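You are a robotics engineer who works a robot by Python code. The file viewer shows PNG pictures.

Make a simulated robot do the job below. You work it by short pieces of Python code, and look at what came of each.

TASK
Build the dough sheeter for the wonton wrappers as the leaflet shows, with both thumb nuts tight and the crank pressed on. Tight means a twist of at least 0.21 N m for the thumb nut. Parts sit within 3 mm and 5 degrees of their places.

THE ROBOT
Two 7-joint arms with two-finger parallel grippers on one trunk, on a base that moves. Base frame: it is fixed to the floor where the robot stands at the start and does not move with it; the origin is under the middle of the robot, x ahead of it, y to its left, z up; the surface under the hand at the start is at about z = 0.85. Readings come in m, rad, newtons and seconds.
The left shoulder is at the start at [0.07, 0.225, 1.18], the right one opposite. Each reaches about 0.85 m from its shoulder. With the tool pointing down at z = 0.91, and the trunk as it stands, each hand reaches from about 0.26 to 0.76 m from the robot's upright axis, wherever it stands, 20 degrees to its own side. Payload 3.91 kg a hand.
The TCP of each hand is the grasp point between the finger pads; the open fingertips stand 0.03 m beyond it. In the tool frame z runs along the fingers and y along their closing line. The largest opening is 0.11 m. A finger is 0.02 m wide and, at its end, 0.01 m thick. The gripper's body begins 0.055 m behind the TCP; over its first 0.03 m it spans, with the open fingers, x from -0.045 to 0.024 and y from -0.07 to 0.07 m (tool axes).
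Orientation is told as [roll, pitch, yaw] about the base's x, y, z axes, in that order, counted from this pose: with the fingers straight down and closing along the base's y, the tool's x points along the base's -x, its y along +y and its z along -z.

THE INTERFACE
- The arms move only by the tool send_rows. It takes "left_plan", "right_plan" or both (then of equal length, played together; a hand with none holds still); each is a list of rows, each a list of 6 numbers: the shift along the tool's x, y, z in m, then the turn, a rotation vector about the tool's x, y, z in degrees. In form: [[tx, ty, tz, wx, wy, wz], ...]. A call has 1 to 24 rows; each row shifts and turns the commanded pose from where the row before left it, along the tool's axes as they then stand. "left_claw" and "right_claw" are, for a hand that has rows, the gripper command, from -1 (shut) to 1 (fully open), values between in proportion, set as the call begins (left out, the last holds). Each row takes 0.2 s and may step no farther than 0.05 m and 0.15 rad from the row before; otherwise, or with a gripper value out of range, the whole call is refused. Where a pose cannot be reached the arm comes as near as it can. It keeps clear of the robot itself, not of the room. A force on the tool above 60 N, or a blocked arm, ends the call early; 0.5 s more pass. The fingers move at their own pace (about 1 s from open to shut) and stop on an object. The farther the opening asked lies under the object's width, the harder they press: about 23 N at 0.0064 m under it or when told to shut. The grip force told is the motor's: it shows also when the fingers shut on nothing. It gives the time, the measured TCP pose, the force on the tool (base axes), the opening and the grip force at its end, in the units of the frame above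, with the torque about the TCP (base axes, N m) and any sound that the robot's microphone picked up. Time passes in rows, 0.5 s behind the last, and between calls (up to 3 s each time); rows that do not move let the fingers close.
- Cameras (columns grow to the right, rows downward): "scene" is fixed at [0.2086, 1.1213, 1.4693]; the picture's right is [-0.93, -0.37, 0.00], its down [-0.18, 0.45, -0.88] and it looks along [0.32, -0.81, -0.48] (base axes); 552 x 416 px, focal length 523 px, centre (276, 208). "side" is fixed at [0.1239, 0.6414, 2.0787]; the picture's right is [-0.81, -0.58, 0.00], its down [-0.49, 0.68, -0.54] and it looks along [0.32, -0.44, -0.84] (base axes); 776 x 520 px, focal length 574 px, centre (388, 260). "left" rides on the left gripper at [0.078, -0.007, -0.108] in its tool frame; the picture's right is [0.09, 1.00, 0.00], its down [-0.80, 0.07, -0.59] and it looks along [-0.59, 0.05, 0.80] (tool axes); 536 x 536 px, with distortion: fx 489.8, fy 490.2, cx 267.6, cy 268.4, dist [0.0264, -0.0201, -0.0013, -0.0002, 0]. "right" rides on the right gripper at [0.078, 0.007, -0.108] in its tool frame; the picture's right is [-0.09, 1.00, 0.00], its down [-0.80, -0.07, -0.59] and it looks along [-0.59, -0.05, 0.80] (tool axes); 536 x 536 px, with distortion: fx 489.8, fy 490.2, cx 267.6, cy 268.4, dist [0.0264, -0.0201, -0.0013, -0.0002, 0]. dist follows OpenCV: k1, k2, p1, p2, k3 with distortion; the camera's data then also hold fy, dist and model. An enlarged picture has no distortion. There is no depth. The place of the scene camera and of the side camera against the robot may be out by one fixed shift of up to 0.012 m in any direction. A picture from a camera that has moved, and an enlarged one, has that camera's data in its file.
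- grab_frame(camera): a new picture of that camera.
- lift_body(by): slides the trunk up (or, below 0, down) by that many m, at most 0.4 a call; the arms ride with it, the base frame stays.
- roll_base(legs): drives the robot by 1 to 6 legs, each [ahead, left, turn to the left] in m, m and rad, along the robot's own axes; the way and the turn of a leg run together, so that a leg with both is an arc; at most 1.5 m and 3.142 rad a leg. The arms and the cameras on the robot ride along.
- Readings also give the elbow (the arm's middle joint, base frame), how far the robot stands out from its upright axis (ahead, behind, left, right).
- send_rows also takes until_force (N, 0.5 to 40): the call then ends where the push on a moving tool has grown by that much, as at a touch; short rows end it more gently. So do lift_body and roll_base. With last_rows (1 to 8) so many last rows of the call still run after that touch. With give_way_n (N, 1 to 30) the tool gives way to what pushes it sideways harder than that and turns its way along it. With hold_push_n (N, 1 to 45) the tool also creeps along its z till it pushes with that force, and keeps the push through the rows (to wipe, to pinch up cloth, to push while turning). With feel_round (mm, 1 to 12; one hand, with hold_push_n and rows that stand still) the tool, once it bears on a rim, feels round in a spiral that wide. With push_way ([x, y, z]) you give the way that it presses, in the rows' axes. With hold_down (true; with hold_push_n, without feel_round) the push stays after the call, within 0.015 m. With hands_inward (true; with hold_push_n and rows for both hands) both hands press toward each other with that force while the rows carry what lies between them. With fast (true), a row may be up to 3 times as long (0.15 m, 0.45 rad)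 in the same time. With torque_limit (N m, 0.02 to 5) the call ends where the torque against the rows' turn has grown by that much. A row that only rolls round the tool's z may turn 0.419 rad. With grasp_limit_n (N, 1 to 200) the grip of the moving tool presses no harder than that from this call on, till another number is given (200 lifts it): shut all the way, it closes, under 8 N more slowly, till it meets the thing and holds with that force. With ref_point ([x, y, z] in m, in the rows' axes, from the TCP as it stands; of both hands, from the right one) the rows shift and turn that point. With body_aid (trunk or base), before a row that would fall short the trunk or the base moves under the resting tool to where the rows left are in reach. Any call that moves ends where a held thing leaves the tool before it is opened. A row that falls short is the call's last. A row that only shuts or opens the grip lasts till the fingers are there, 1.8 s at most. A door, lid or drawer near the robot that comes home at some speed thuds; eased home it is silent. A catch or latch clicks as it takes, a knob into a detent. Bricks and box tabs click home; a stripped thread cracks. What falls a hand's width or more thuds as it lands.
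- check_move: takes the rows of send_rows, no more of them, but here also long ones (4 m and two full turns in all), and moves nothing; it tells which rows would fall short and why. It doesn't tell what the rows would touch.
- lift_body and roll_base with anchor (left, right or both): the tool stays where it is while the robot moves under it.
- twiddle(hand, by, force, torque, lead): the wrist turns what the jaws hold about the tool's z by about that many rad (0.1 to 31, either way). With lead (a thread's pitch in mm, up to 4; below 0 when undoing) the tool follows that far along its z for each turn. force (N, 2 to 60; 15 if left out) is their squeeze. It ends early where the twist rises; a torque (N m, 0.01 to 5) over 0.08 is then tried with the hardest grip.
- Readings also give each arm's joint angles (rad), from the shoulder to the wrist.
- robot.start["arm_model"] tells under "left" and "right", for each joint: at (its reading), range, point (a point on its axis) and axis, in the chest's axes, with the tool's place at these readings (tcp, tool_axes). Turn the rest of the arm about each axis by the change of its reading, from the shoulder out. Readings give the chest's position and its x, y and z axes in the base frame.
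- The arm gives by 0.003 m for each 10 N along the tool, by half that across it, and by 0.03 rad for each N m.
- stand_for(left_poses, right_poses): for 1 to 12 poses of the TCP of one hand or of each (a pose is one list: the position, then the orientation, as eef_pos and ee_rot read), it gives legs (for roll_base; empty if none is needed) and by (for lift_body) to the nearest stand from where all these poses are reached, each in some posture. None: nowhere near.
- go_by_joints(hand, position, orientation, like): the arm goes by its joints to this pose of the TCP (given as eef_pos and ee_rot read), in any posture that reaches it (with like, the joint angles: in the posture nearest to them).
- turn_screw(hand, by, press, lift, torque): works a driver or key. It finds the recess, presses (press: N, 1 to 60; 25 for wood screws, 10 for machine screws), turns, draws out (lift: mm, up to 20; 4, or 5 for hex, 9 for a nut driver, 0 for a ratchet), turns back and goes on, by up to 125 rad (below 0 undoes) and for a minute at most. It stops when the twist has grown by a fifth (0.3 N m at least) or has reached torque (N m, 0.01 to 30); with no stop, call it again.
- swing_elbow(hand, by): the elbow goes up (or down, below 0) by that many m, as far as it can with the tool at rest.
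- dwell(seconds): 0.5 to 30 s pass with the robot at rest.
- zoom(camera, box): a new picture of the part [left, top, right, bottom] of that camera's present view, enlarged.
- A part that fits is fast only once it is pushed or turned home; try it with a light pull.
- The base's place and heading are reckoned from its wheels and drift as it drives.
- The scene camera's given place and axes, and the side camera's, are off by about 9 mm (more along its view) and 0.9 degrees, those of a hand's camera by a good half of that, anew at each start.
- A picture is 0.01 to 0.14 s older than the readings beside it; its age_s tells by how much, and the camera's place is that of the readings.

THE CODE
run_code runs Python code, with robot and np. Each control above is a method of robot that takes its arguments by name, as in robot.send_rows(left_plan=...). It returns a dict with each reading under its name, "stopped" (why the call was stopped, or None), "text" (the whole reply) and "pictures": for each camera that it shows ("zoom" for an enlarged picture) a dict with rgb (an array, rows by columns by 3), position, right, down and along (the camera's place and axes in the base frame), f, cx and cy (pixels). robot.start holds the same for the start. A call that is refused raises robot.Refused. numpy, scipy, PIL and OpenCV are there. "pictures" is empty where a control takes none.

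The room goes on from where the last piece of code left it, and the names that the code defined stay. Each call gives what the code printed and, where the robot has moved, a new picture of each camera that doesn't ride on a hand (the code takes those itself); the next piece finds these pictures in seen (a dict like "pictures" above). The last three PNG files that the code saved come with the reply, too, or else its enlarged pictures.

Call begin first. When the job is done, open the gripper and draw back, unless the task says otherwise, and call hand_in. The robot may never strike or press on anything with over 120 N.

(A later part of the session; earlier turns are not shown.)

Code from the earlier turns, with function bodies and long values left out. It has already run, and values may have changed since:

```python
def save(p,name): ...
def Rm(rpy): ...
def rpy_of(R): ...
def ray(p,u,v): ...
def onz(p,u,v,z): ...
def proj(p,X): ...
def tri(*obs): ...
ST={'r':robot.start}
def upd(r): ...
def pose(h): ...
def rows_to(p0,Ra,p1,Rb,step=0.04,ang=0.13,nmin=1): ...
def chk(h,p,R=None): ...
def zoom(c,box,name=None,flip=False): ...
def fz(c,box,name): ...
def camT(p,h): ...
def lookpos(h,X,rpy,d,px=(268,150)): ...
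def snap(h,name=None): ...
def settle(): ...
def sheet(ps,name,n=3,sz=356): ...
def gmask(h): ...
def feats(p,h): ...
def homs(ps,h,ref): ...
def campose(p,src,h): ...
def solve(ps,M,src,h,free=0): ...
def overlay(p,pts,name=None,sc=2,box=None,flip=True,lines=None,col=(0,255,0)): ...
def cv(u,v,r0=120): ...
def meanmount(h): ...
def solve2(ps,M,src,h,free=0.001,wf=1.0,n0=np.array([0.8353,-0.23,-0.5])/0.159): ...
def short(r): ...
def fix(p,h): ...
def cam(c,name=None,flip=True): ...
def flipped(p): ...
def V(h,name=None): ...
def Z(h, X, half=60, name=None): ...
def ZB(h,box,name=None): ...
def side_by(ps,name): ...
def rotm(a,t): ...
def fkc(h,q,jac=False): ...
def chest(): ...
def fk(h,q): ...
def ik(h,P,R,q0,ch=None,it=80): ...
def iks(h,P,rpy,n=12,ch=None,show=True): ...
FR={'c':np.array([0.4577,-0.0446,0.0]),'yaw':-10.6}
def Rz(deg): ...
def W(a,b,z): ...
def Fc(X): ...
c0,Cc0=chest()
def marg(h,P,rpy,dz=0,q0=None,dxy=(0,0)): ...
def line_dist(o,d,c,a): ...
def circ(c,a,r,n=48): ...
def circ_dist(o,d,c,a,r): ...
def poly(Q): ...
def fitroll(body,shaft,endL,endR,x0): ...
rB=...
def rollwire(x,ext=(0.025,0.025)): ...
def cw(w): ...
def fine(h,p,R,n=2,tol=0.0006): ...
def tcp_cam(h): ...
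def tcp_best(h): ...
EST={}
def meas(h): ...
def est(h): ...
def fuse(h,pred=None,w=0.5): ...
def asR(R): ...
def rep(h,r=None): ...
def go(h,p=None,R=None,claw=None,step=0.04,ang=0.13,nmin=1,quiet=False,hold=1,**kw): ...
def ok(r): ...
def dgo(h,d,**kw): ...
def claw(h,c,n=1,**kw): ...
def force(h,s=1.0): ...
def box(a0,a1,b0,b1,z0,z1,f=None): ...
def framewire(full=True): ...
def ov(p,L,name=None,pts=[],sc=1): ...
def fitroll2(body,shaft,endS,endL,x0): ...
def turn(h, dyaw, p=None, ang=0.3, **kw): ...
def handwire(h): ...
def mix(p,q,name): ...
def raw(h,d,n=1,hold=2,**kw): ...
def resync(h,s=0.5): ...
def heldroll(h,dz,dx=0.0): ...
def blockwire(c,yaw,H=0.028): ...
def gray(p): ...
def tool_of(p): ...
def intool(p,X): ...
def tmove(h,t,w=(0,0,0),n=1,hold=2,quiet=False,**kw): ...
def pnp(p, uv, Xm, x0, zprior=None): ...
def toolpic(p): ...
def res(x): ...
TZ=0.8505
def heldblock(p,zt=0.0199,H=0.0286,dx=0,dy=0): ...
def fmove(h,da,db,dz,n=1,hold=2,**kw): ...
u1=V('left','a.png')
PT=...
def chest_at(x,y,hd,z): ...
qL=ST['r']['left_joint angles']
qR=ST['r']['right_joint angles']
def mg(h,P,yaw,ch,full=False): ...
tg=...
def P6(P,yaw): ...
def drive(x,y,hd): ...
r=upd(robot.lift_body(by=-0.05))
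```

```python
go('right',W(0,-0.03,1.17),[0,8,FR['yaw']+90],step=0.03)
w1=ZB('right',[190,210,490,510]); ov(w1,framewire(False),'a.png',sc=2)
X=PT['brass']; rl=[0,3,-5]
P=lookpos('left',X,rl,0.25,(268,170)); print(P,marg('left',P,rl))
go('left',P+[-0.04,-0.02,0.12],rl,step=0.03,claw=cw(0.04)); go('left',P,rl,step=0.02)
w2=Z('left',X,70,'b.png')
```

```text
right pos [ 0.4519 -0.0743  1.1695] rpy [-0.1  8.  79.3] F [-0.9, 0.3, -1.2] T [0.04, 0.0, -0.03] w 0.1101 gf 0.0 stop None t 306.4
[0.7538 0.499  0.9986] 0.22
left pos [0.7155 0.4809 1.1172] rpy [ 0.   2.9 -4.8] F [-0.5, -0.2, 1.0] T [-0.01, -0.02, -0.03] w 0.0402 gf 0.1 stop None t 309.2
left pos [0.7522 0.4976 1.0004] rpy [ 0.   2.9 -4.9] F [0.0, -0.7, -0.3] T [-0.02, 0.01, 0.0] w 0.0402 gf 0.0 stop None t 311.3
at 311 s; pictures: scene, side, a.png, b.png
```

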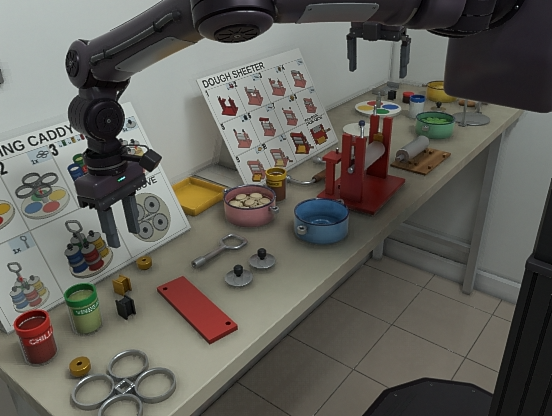

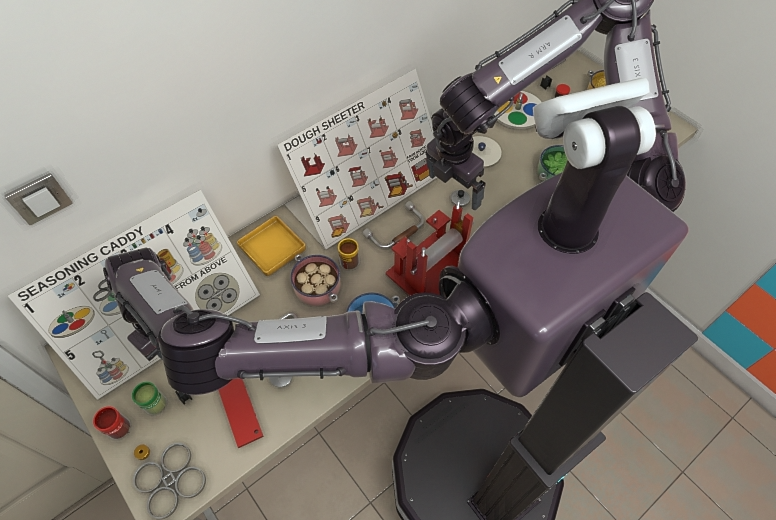

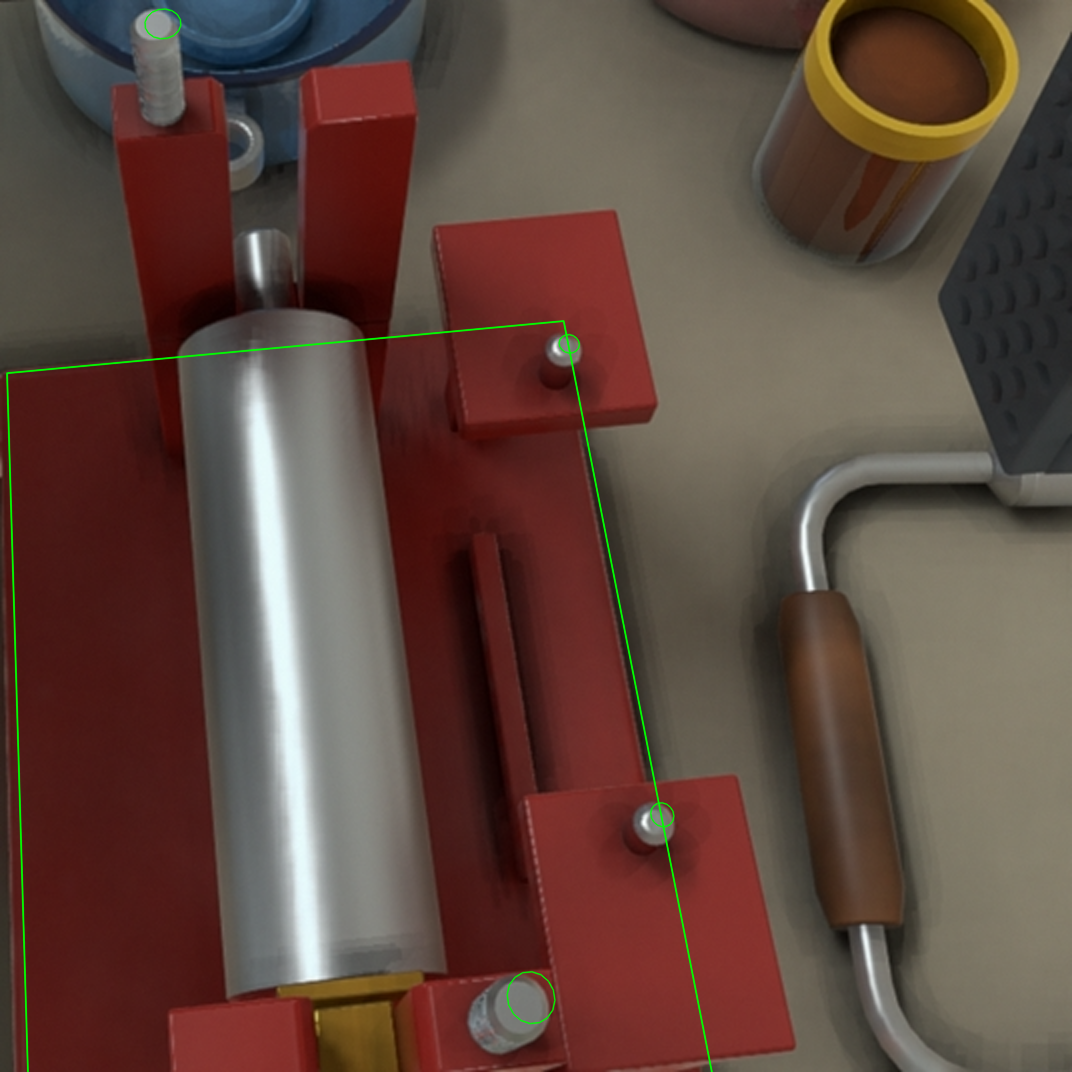

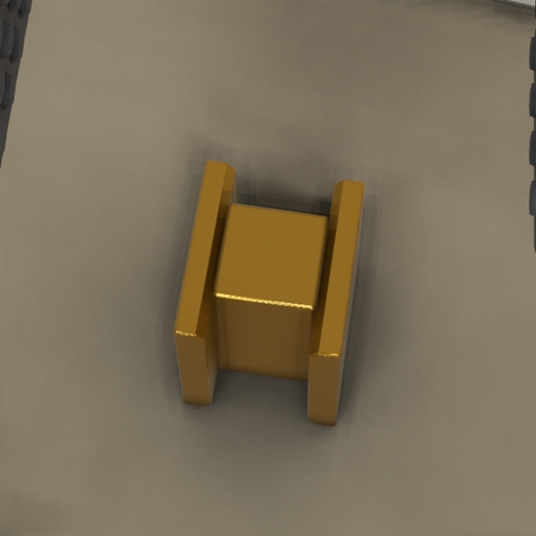

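```python
FM=dict(studL=(-0.0179,0.0763,1.0515),studR=(0.0179,-0.0763,1.0515),pinL=(0.0561,0.045,0.9735),pinR=(0.0561,-0.045,0.9735))
def half(u): return ((u[0]+0.5)/2-0.5,(u[1]+0.5)/2-0.5)
def locate(p,clicks,apply=True):
    x,f=pnp(p,list(clicks.values()),[FM[k] for k in clicks],np.r_[FR['c'],FR['yaw']],(0,0.0003)); print('frame',x,f.round(1))
    if apply: FR['c']=np.array([x[0],x[1],0]); FR['yaw']=x[3]
locate(w1,dict(studL=half((157,23)),pinL=half((563,348)),pinR=half((655,821)),studR=half((526,1000))))
BM=[(0.0118,0.0105,0),(-0.0118,0.0105,0),(-0.0118,-0.0105,0),(0.0118,-0.0105,0)]
xb,f=pnp(w2,[(207,160),(175,335),(340,357),(363,182)],BM,np.r_[PT['brass'],-5],(TZ+0.0286,0.0003)); print(xb,f.round(1))
RB=[0,0,xb[3]]
go('left',xb[:3]+[0,0,0.06],RB,claw=cw(0.032),step=0.015); go('left',xb[:3]+[0,0,0.04],RB,step=0.005,until_force=3)
w3=Z('left',xb[:3],80); ov(w3,blockwire(xb[:3],xb[3],0.0286),'a.png'); Z('scene',xb[:3]+[0,0,0.06],80,'b.png')
```

```text
frame [  0.4566  -0.045   -0.0002 -10.6202] [-0.4 -0.3  0.7 -0.9  1.  -1.2 -0.8  1.4 -0.6]
[ 0.7769  0.4991  0.8791 -8.5704] [-1.2  1.5 -0.6 -1.7  0.9 -0.2  0.8  0.6  0.1]
left pos [0.7769 0.4984 0.9386] rpy [-0.2  0.2 -8.8] F [0.9, -0.1, -0.4] T [-0.01, 0.02, 0.0] w 0.0321 gf 0.0 stop None t 312.9
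left pos [0.7779 0.499  0.9193] rpy [-0.1 -0.  -8.5] F [0.2, 0.3, 0.2] T [0.01, 0.0, 0.0] w 0.0321 gf 0.2 stop None t 314.6
at 315 s; pictures: scene, side, a.png, b.png
```

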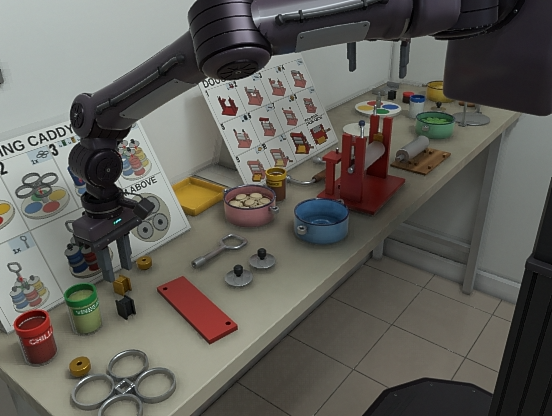

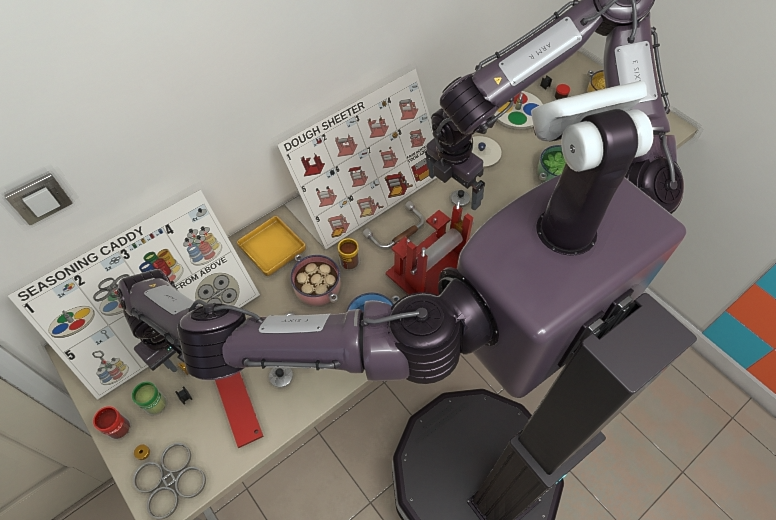

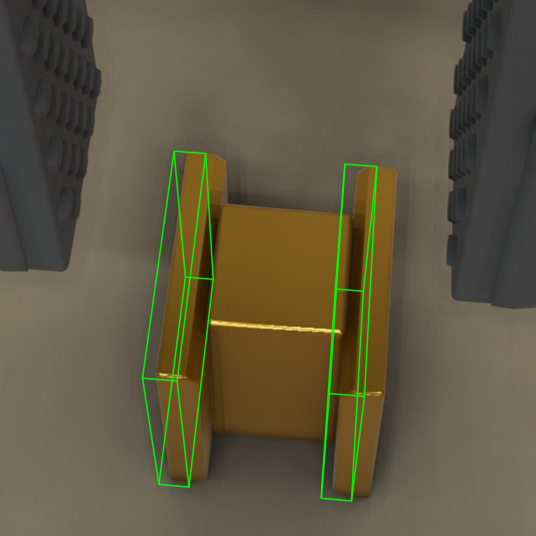

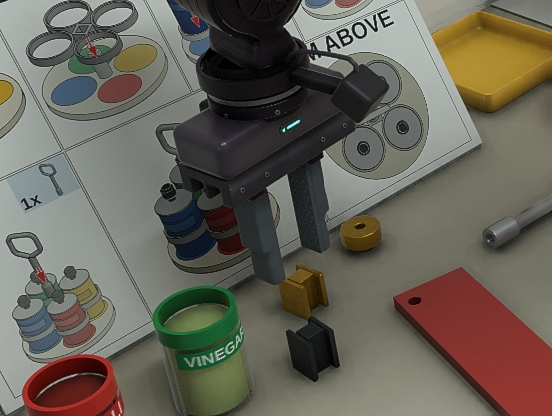

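```python
def blockrel(p,uv,H=0.0286,sig=0.0004):
    yaw0=np.degrees(rpy_of(tool_of(p)[1]))[2]
    x,f=pnp(p,uv,BM,np.r_[tool_of(p)[0][:2],TZ+H,yaw0],(TZ+H,sig)); t=intool(p,x[:3]); print('block',x,f.round(1),'in tool',t,'dyaw',x[3]-yaw0); return t,x[3]-yaw0
t,dy=blockrel(w3,[(187,152),(156,376),(384,395),(397,168)])
tmove('left',[t[0],t[1],0],[0,0,-dy])
r=tmove('left',[0,0,t[2]-0.020],n=5,until_force=3)
claw('left',-1,1,grasp_limit_n=15)
tmove('left',[0,0,-0.025],n=4)
w4=ZB('left',[170,290,330,450]); ov(w4,heldblock(w4),'a.png')
```

```text
block [ 0.7766  0.4975  0.8793 -8.844 ] [ 0.   0.   0.  -0.7  0.6  0.1 -0.8  0.7  0.5] in tool [ 0.0023 -0.0015  0.0404] dyaw -0.4574966367440716
left pos [0.7758 0.4975 0.9191] rpy [-0.  -0.3 -9. ] F [0.06, -0.38, -0.01] T [0.0, 0.0, 0.02] w 0.0321 gf 0.0 stop None t 315.3
left pos [0.7756 0.498  0.8987] rpy [-0.  -0.3 -8.9] F [-0.27, -0.1, -0.08] T [0.0, -0.01, 0.01] w 0.0321 gf 0.0 stop None t 316.9
left pos [0.7753 0.4976 0.8989] rpy [-0.1 -0.2 -9. ] F [-0.01, -0.03, 0.38] T [0.01, -0.04, 0.02] w 0.021 gf 12.7 stop None t 318.1
left pos [0.7755 0.4984 0.9239] rpy [-0.1 -0.2 -9. ] F [0.52, 0.6, -0.65] T [-0.01, 0.0, -0.01] w 0.0207 gf 13.2 stop None t 319.4
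at 319 s; pictures: scene, side, a.png
```

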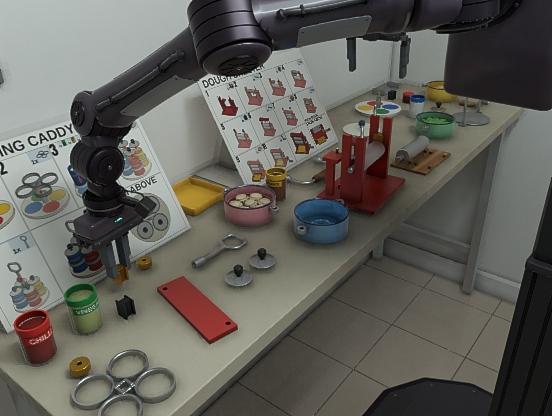

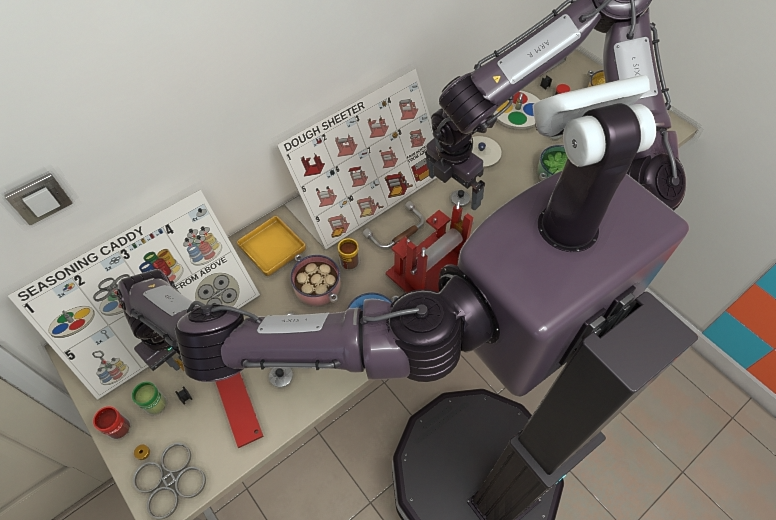

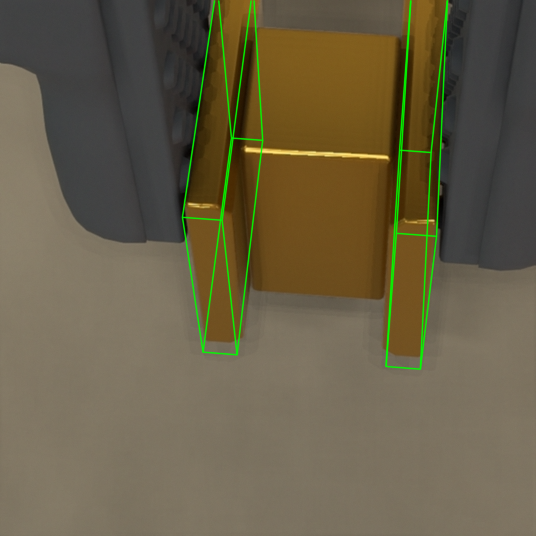

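```python
def watchL(z=1.03):
    rr=[0,-28,FR['yaw']+90]; P=lookpos('right',W(0,0.07,z),rr,0.40,(268,190)); print(Fc(P),marg('right',P,rr)); return go('right',P,rr,step=0.025,ang=0.1,claw=1)
watchL()
go('left',[0.74,0.48,1.08],[0,0,-9],step=0.015)
turn('left',-100,[0.60,0.28,1.14],step=0.015,ang=0.08)
P=W(0,0.0763,1.125); RK=[0,0,FR['yaw']+180]; print(chk('left',P,RK) and '')
```

```text
[-0.0088 -0.1389  1.199 ] 0.17
right pos [ 0.4222 -0.1798  1.1996] rpy [  0.1 -28.2  79.4] F [-0.4, 0.1, -0.1] T [-0.01, 0.01, 0.01] w 0.1101 gf 0.0 stop None t 321.5
left pos [0.7391 0.4797 1.0798] rpy [ 0.2  0.  -9. ] F [-0.7, 0.7, -1.0] T [-0.02, 0.02, 0.01] w 0.0207 gf 13.1 stop None t 324.3
left pos [0.6003 0.2775 1.1414] rpy [   0.4   -0.1 -109.2] F [0.0, -0.3, -1.1] T [0.0, -0.02, 0.04] w 0.0207 gf 12.7 stop None t 329.9
every row is in reach
at 330 s; pictures: scene, side
```

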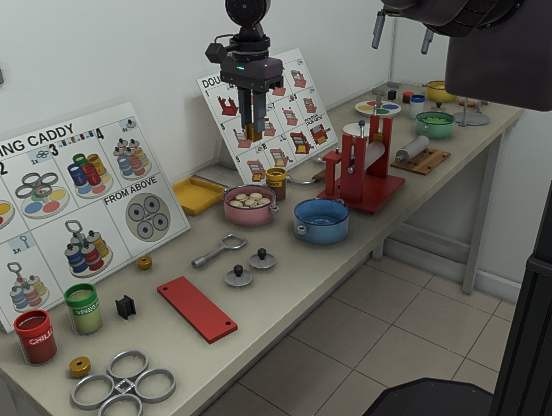

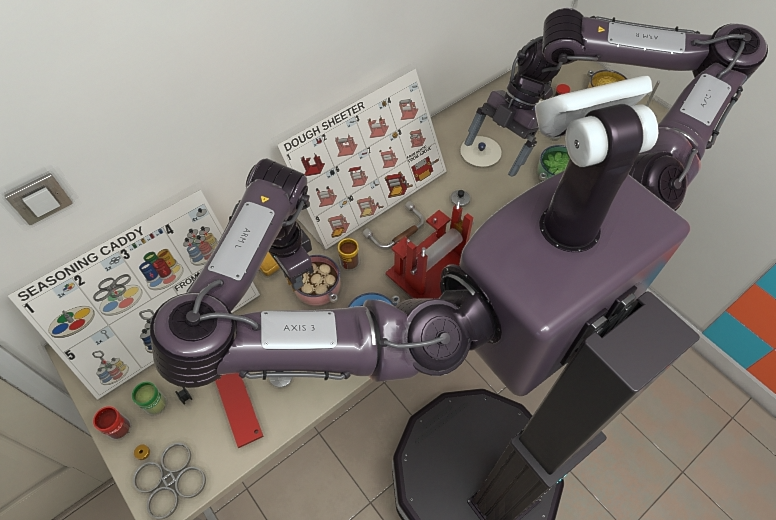

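```python
go('left',W(0.001,0.0763,1.125),RK,step=0.015,ang=0.08)
go('left',W(0.001,0.0763,1.09),RK,step=0.008); go('left',W(0.001,0.0763,1.080),RK,step=0.004,until_force=2.5)
w5=ZB('left',[160,310,350,500]); ov(w5,framewire(),'a.png',sc=2)
w6=Z('right',W(0,0.07,1.035),42); ov(w6,framewire(),'b.png',sc=2)
```

```text
left pos [0.4731 0.0318 1.1244] rpy [  0.1  -0.2 169.5] F [0.7, -0.2, -1.5] T [-0.04, 0.0, 0.03] w 0.0207 gf 12.4 stop None t 334.4
left pos [0.4712 0.0297 1.0891] rpy [ -0.   -0.1 169.4] F [0.5, 0.7, -0.3] T [0.03, 0.01, -0.01] w 0.0207 gf 12.7 stop None t 336.5
left pos [0.4705 0.0296 1.0804] rpy [ -0.2   0.1 169.5] F [0.1, 0.4, -1.1] T [0.02, -0.01, -0.04] w 0.0207 gf 13.2 stop None t 337.6
at 338 s; pictures: scene, side, a.png, b.png
```

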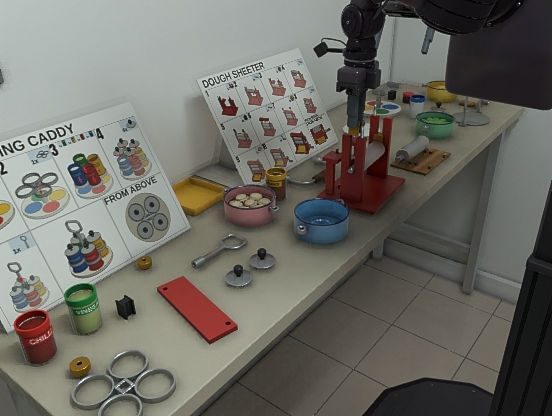

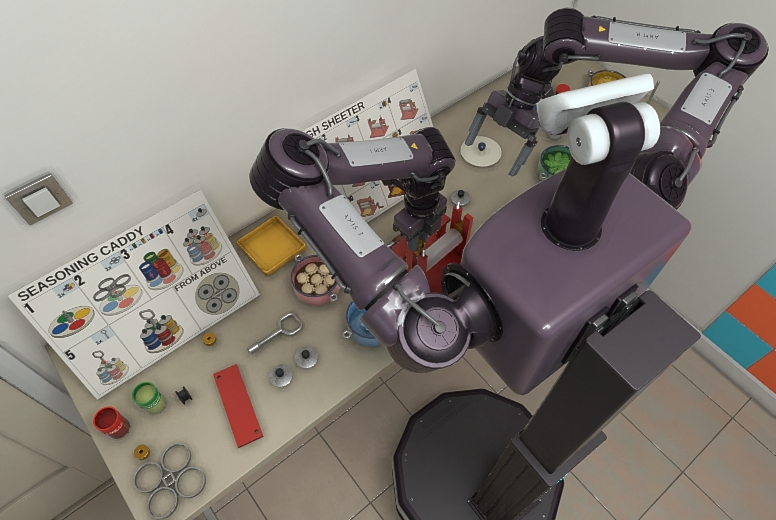

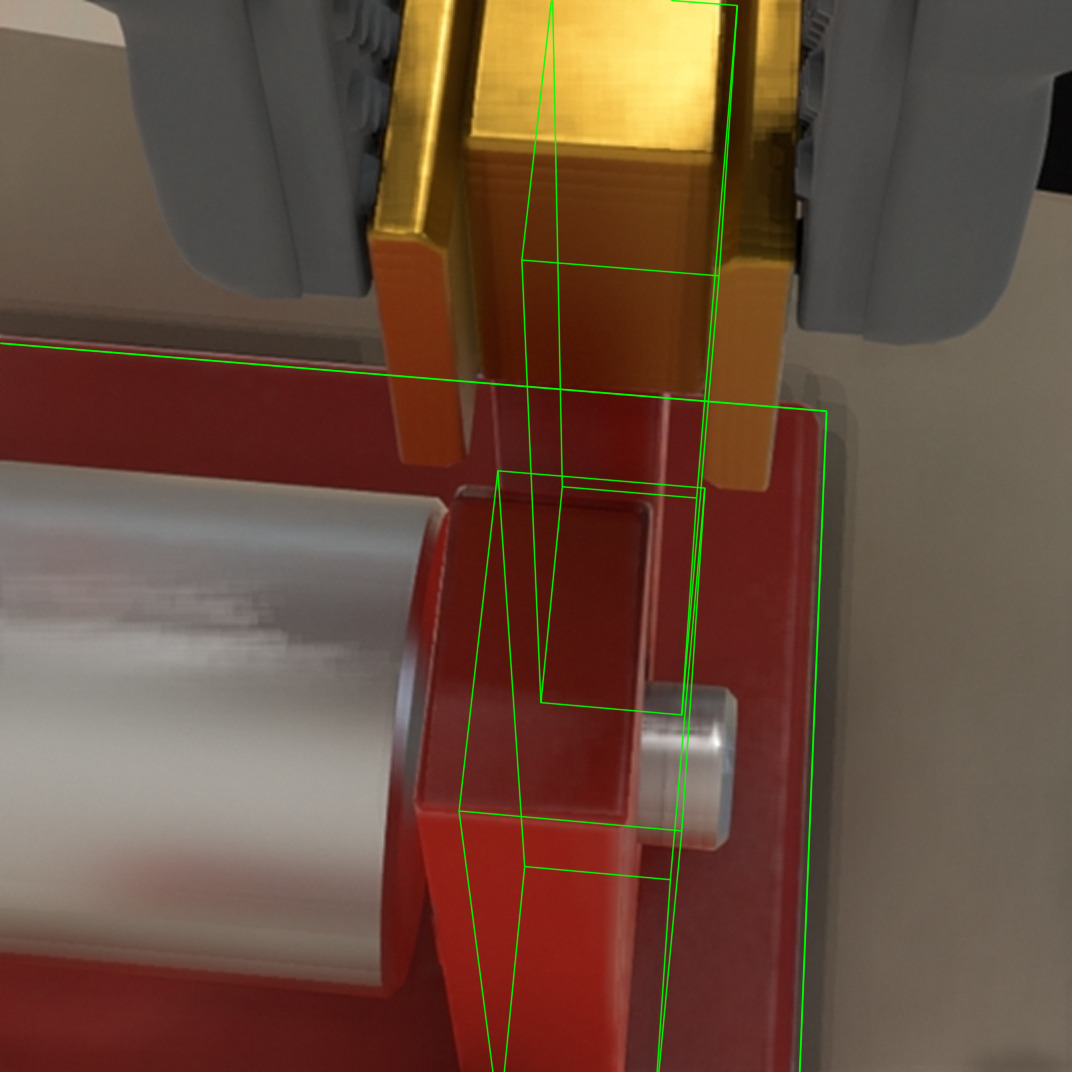

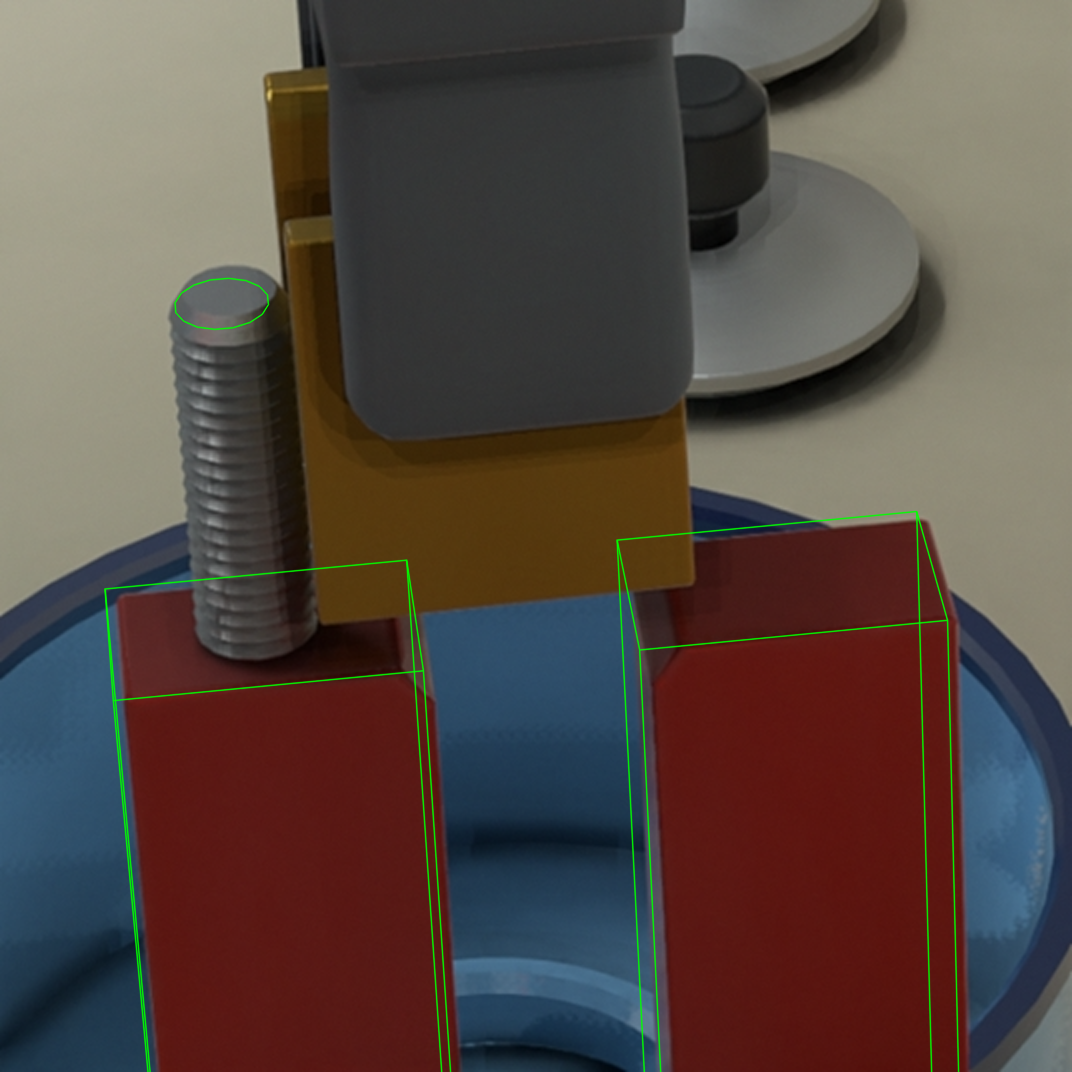

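```python
def fz_(p,u,z,two=True):
    u=half(u) if two else u; return Fc(onz(p,*u,z))
def onb(p,u,b,two=True):
    u=half(u) if two else u; o,d=ray(p,*u); o=Fc(o); d=Rz(FR['yaw']).T@d; return o+d*(b-o[1])/d[1]
zb=tool_of(w5)[0][2]-0.0486
blk=np.mean([fz_(w5,u,zb) for u in [(401,465),(768,491)]],0); post=np.mean([fz_(w5,u,1.0255) for u in [(417,806),(630,820),(456,490),(653,505)]],0)
print(blk,post); db=post[1]-blk[1]
blk=np.mean([onb(w6,u,0.0658+0.002) for u in [(321,625),(695,584)]],0); post=np.mean([onb(w6,u,0.070) for u in [(122,702),(958,625)]],0)
print(blk,post); da=post[0]-blk[0]; print(da,db)
fmove('left',da,db,-0.001)
w5=ZB('left',[160,310,350,500],'a.png'); w6=Z('right',W(0,0.07,1.035),42,'b.png')
```

```text
[0.01   0.0755 1.0323] [0.0178 0.0736 1.0255]
[-0.0014  0.0678  1.031 ] [0.0006 0.07   1.0247]
0.0020433168323412383 -0.0018913624730165501
left pos [0.4721 0.0273 1.0787] rpy [ -0.3   0.2 169.5] F [0.32, -0.19, -1.3] T [-0.03, -0.01, 0.02] w 0.0207 gf 13.0 stop None t 338.3
at 338 s; pictures: scene, side, a.png, b.png
```

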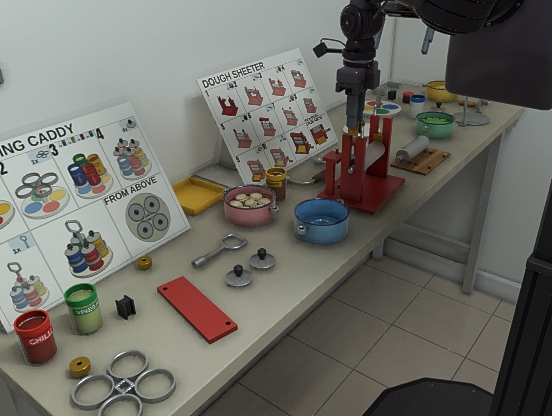

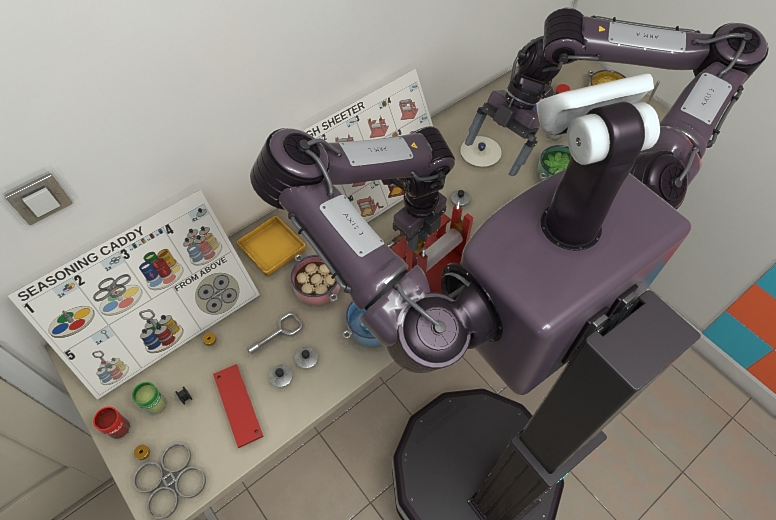

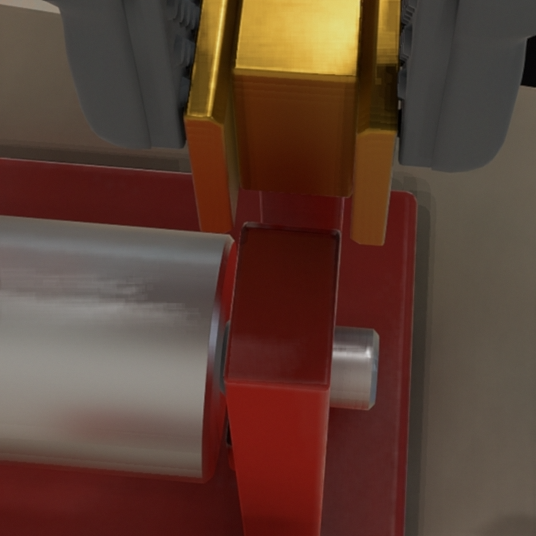

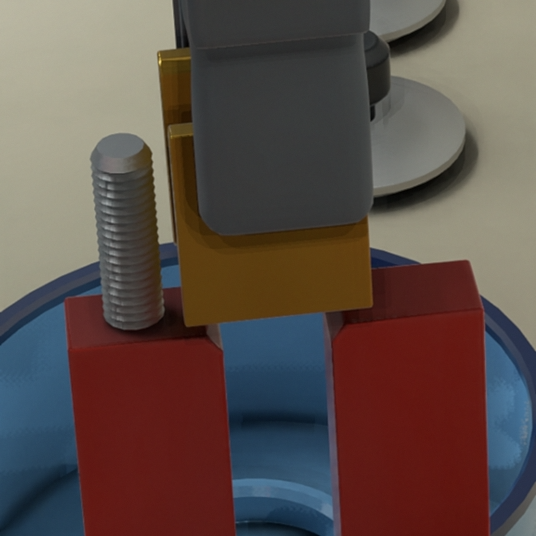

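```python
fmove('left',-0.0002,-0.0004,-0.001)
r=fmove('left',0,0,-0.014,n=10,until_force=3)
if ok(r): r=fmove('left',0,0,-0.040,n=14,until_force=4)
if ok(r): r=fmove('left',0,0,-0.029,n=20,until_force=4)
force('left')
w5=V('left','a.png'); w6=Z('right',W(0,0.07,0.985),55,'b.png')
```

```text
left pos [0.4718 0.0264 1.0776] rpy [ -0.4   0.2 169.5] F [0.52, -0.28, -0.78] T [0.02, 0.01, 0.02] w 0.0207 gf 12.8 stop None t 339.0
left pos [0.4719 0.0267 1.0634] rpy [ -0.4   0.2 169.4] F [-0.04, 0.38, -0.91] T [-0.01, 0.0, 0.0] w 0.0207 gf 13.0 stop None t 341.6
left pos [0.4725 0.0268 1.0237] rpy [ -0.4   0.1 169.4] F [-0.77, 1.17, -0.03] T [0.02, 0.04, -0.03] w 0.0207 gf 13.2 stop None t 345.0
left pos [0.4728 0.028  1.0002] rpy [ -0.5   0.2 169.5] F [-0.5, -0.6, -2.1] T [-0.03, -0.04, 0.04] w 0.0207 gf 13.2 stop stopped in row 19 (left hand): the force on the tool changed by as much as was asked; the commanded pose now lies on the row's line, as far along as the tool got t 349.3
   !! stopped in row 19 (left hand): the force on the tool changed by as much as was asked; the commanded pose now lies on the row's line, as far along as the tool got
left mean F [-0.11, -0.06, -0.84] T [0.06, 0.03, 0.02] w 0.0207
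at 350 s; pictures: scene, side, a.png, b.png
```

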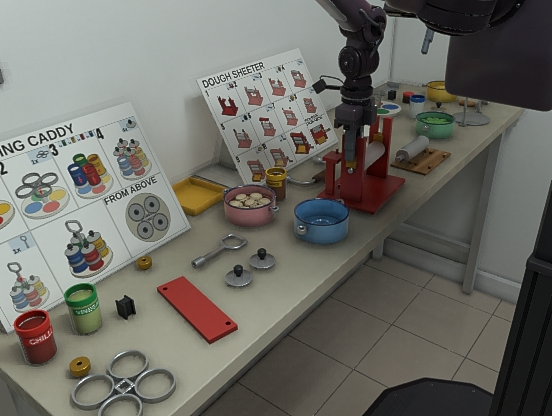

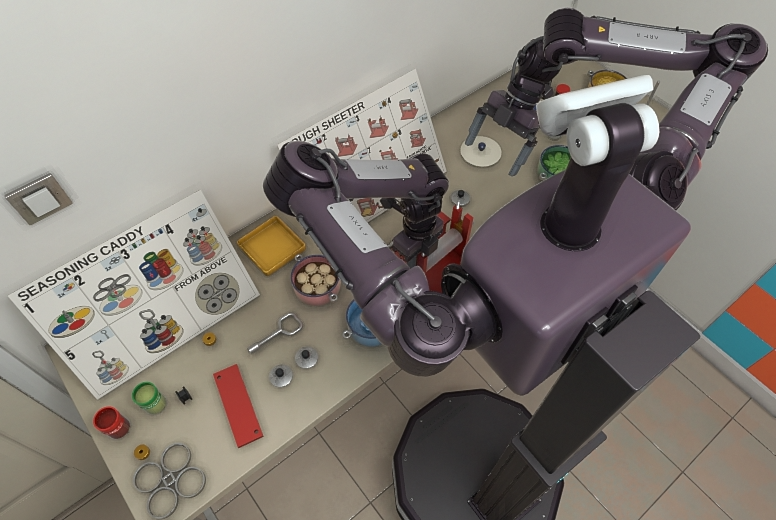

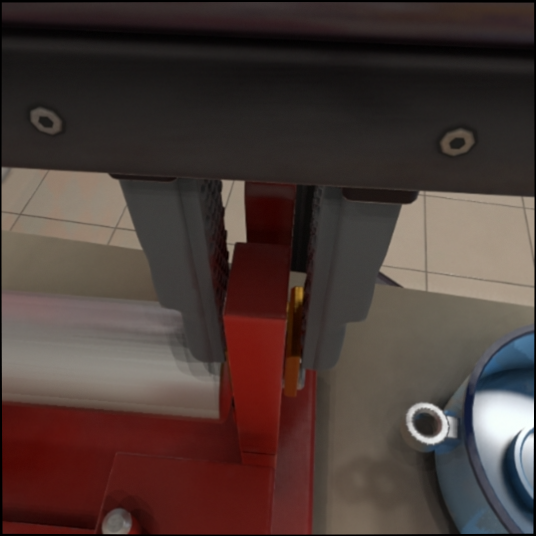

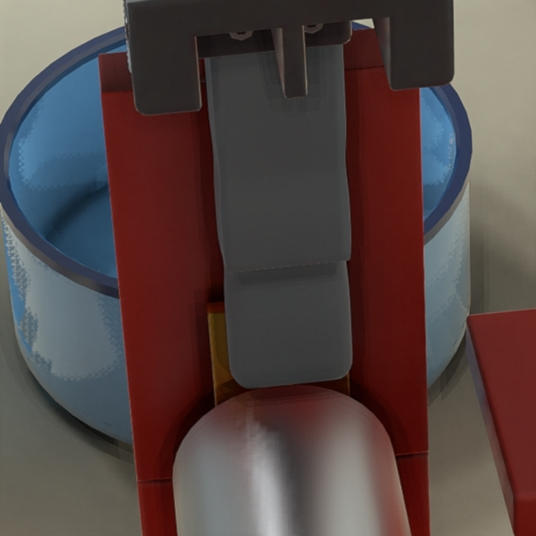

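```python
claw('left',cw(0.030),2,grasp_limit_n=200)
r=fmove('left',0,0,0.07,n=10,until_force=5)
go('left',W(0.02,0.20,1.19),[0,0,-120],step=0.025)
w6=Z('right',W(0,0.07,0.975),50); ov(w6,box(-0.0118,0.0118,0.0658,0.069,0.952,0.9806),'b.png')
rB2=rB.copy(); rB2[0]-=0.001
P=lookpos('right',rB2[:3],[0,10,74],0.30,(268,150)); print(P,marg('right',P,[0,10,74]))
go('right',P+[0,0,0.08],[0,10,74],step=0.03); go('right',P,[0,10,74],step=0.02)
b5=V('right'); ov(b5,rollwire(rB2),'a.png',sc=2)
```

```text
left pos [0.4728 0.028  1.0002] rpy [ -0.5   0.2 169.5] F [0.25, -0.17, 0.32] T [0.0, -0.02, 0.0] w 0.0298 gf 0.0 stop None t 351.2
left pos [0.4734 0.0275 1.0706] rpy [ -0.4   0.1 169.5] F [-0.4, 0.07, 0.22] T [-0.05, -0.03, -0.02] w 0.0298 gf 0.0 stop None t 354.6
left pos [0.5129 0.1471 1.1895] rpy [   0.    -0.3 -120.1] F [0.3, 0.5, -0.1] T [0.0, 0.04, 0.0] w 0.0298 gf 0.1 stop None t 357.3
[ 0.3743 -0.3052  1.0576] 0.07
right pos [ 0.3744 -0.3056  1.1377] rpy [-0.1  9.9 74. ] F [0.5, -0.3, 0.2] T [0.0, 0.01, 0.01] w 0.1101 gf 0.1 stop None t 359.6
right pos [ 0.374  -0.3046  1.0581] rpy [-0.1  9.9 74.1] F [0.7, -0.3, -0.1] T [0.0, 0.0, 0.02] w 0.1101 gf 0.1 stop None t 361.2
at 361 s; pictures: scene, side, b.png, a.png
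```

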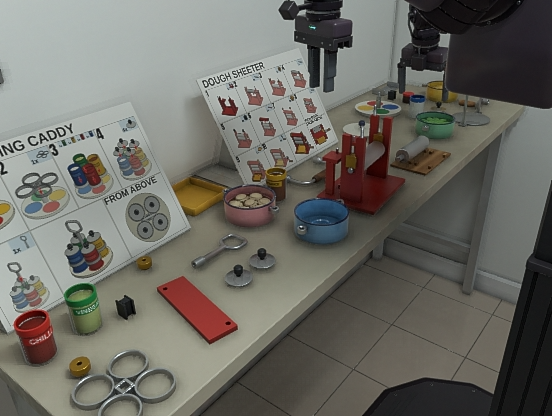

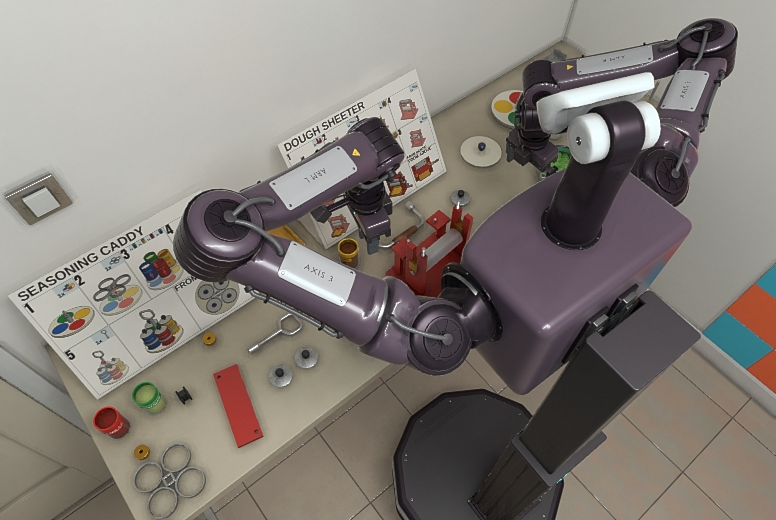

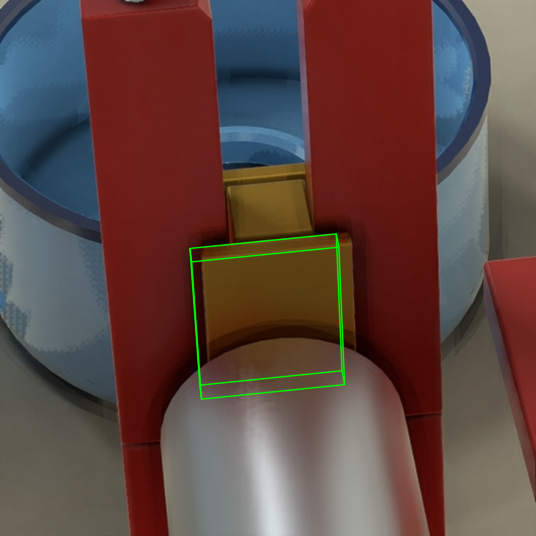

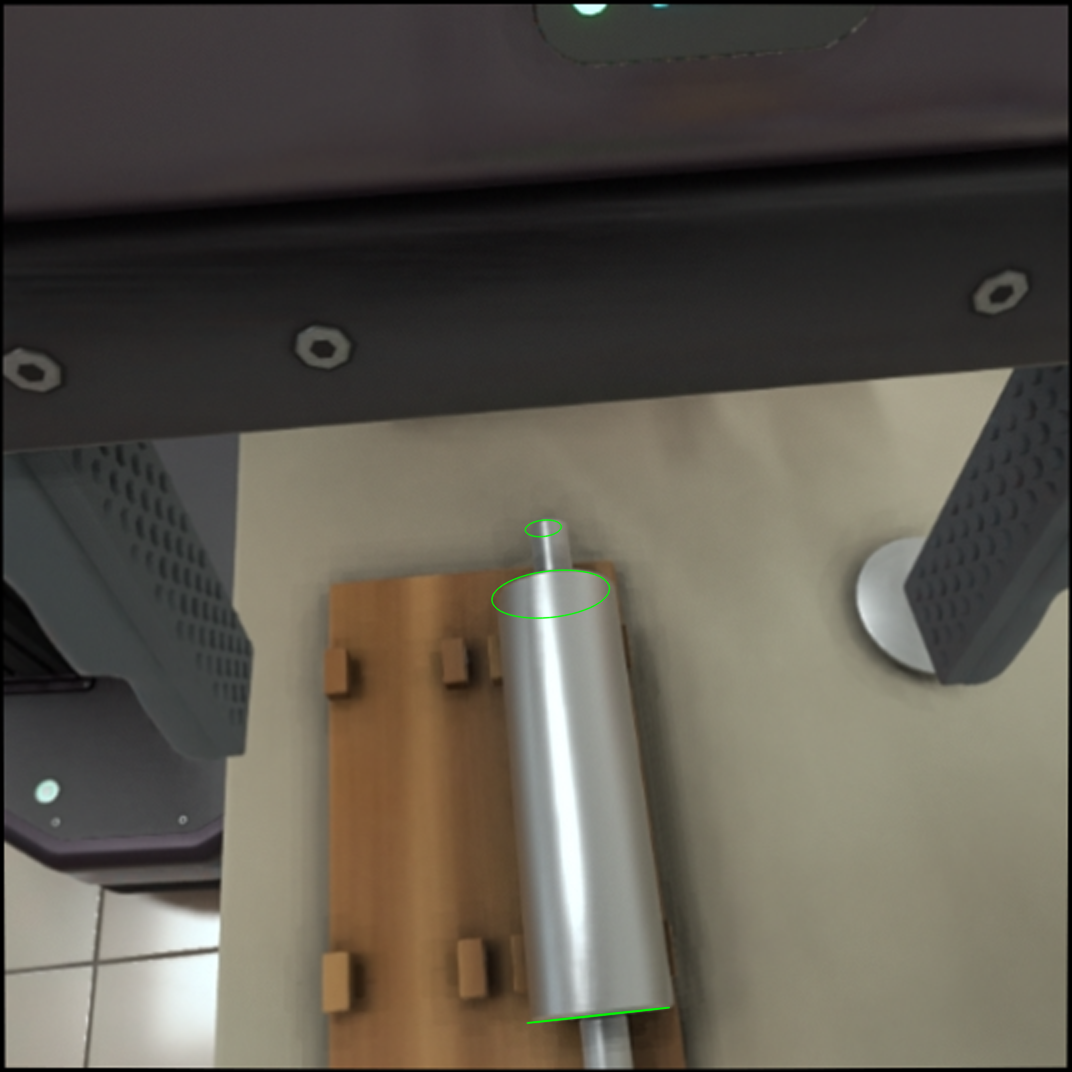

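```python
Bc=rB2[:3]+[0.0013,0,0]; RA=[0,0,74.05]
go('right',Bc+[0,0,0.07],RA,claw=cw(0.052),step=0.015); go('right',Bc+[0,0,0.056],RA,step=0.005)
b6=V('right'); rr_=rB2.copy(); rr_[:3]=Bc; ov(b6,rollwire(rr_),'a.png',sc=2)
```

```text
right pos [ 0.381  -0.2984  0.9546] rpy [ 0.1  0.2 73.9] F [0.7, 1.0, 0.6] T [-0.01, -0.03, 0.04] w 0.0523 gf 0.1 stop None t 363.3
right pos [ 0.3806 -0.2978  0.9411] rpy [ 0.1  0.2 73.9] F [0.6, -0.2, 0.1] T [-0.06, -0.02, 0.02] w 0.0523 gf 0.0 stop None t 364.9
at 365 s; pictures: scene, side, a.png
```

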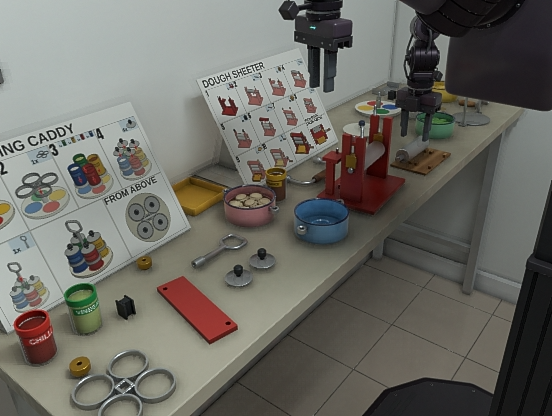

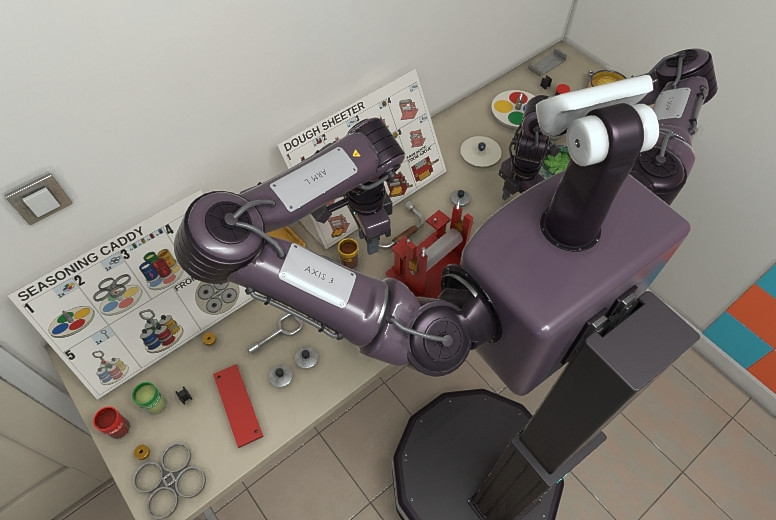

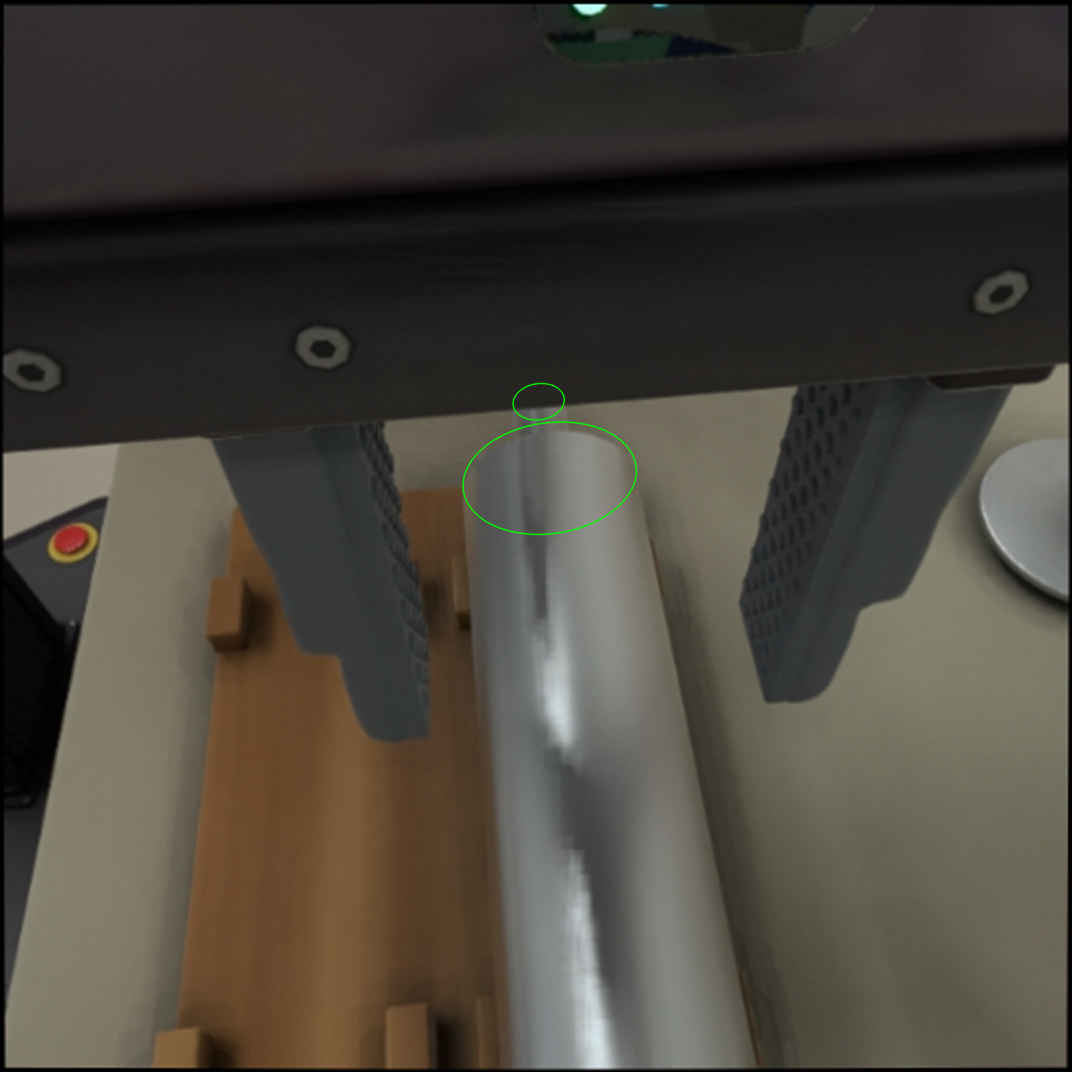

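```python
r=tmove('right',[0.0005,0,0.036],n=8,until_force=3)
if ok(r): r=tmove('right',[0,0,0.02],n=16,until_force=3)
print(pose('right')[0],tcp_cam('right')[0])
tmove('right',[0,0,-0.002])
b7=V('right'); ov(b7,rollwire(rr_),'a.png',sc=2)
```

```text
right pos [ 0.38   -0.2993  0.9052] rpy [ 0.1  0.3 73.9] F [0.11, 0.21, 0.16] T [0.01, -0.02, 0.02] w 0.0523 gf 0.1 stop None t 367.0
right pos [ 0.3811 -0.3004  0.8891] rpy [ 0.1  0.3 73.9] F [-0.5, 0.7, -0.4] T [0.0, 0.02, 0.02] w 0.0523 gf 0.1 stop stopped in row 17 (right hand): the force on the tool changed by as much as was asked; the commanded pose now lies on the row's line, as far along as the tool got t 370.8
   !! stopped in row 17 (right hand): the force on the tool changed by as much as was asked; the commanded pose now lies on the row's line, as far along as the tool got
[ 0.3813 -0.3013  0.888 ] [ 0.381  -0.2997  0.8899]
right pos [ 0.3808 -0.3     0.8906] rpy [ 0.1  0.3 73.9] F [0.14, 0.13, 0.19] T [0.02, 0.04, -0.03] w 0.0523 gf 0.0 stop None t 371.5
at 372 s; pictures: scene, side, a.png
```

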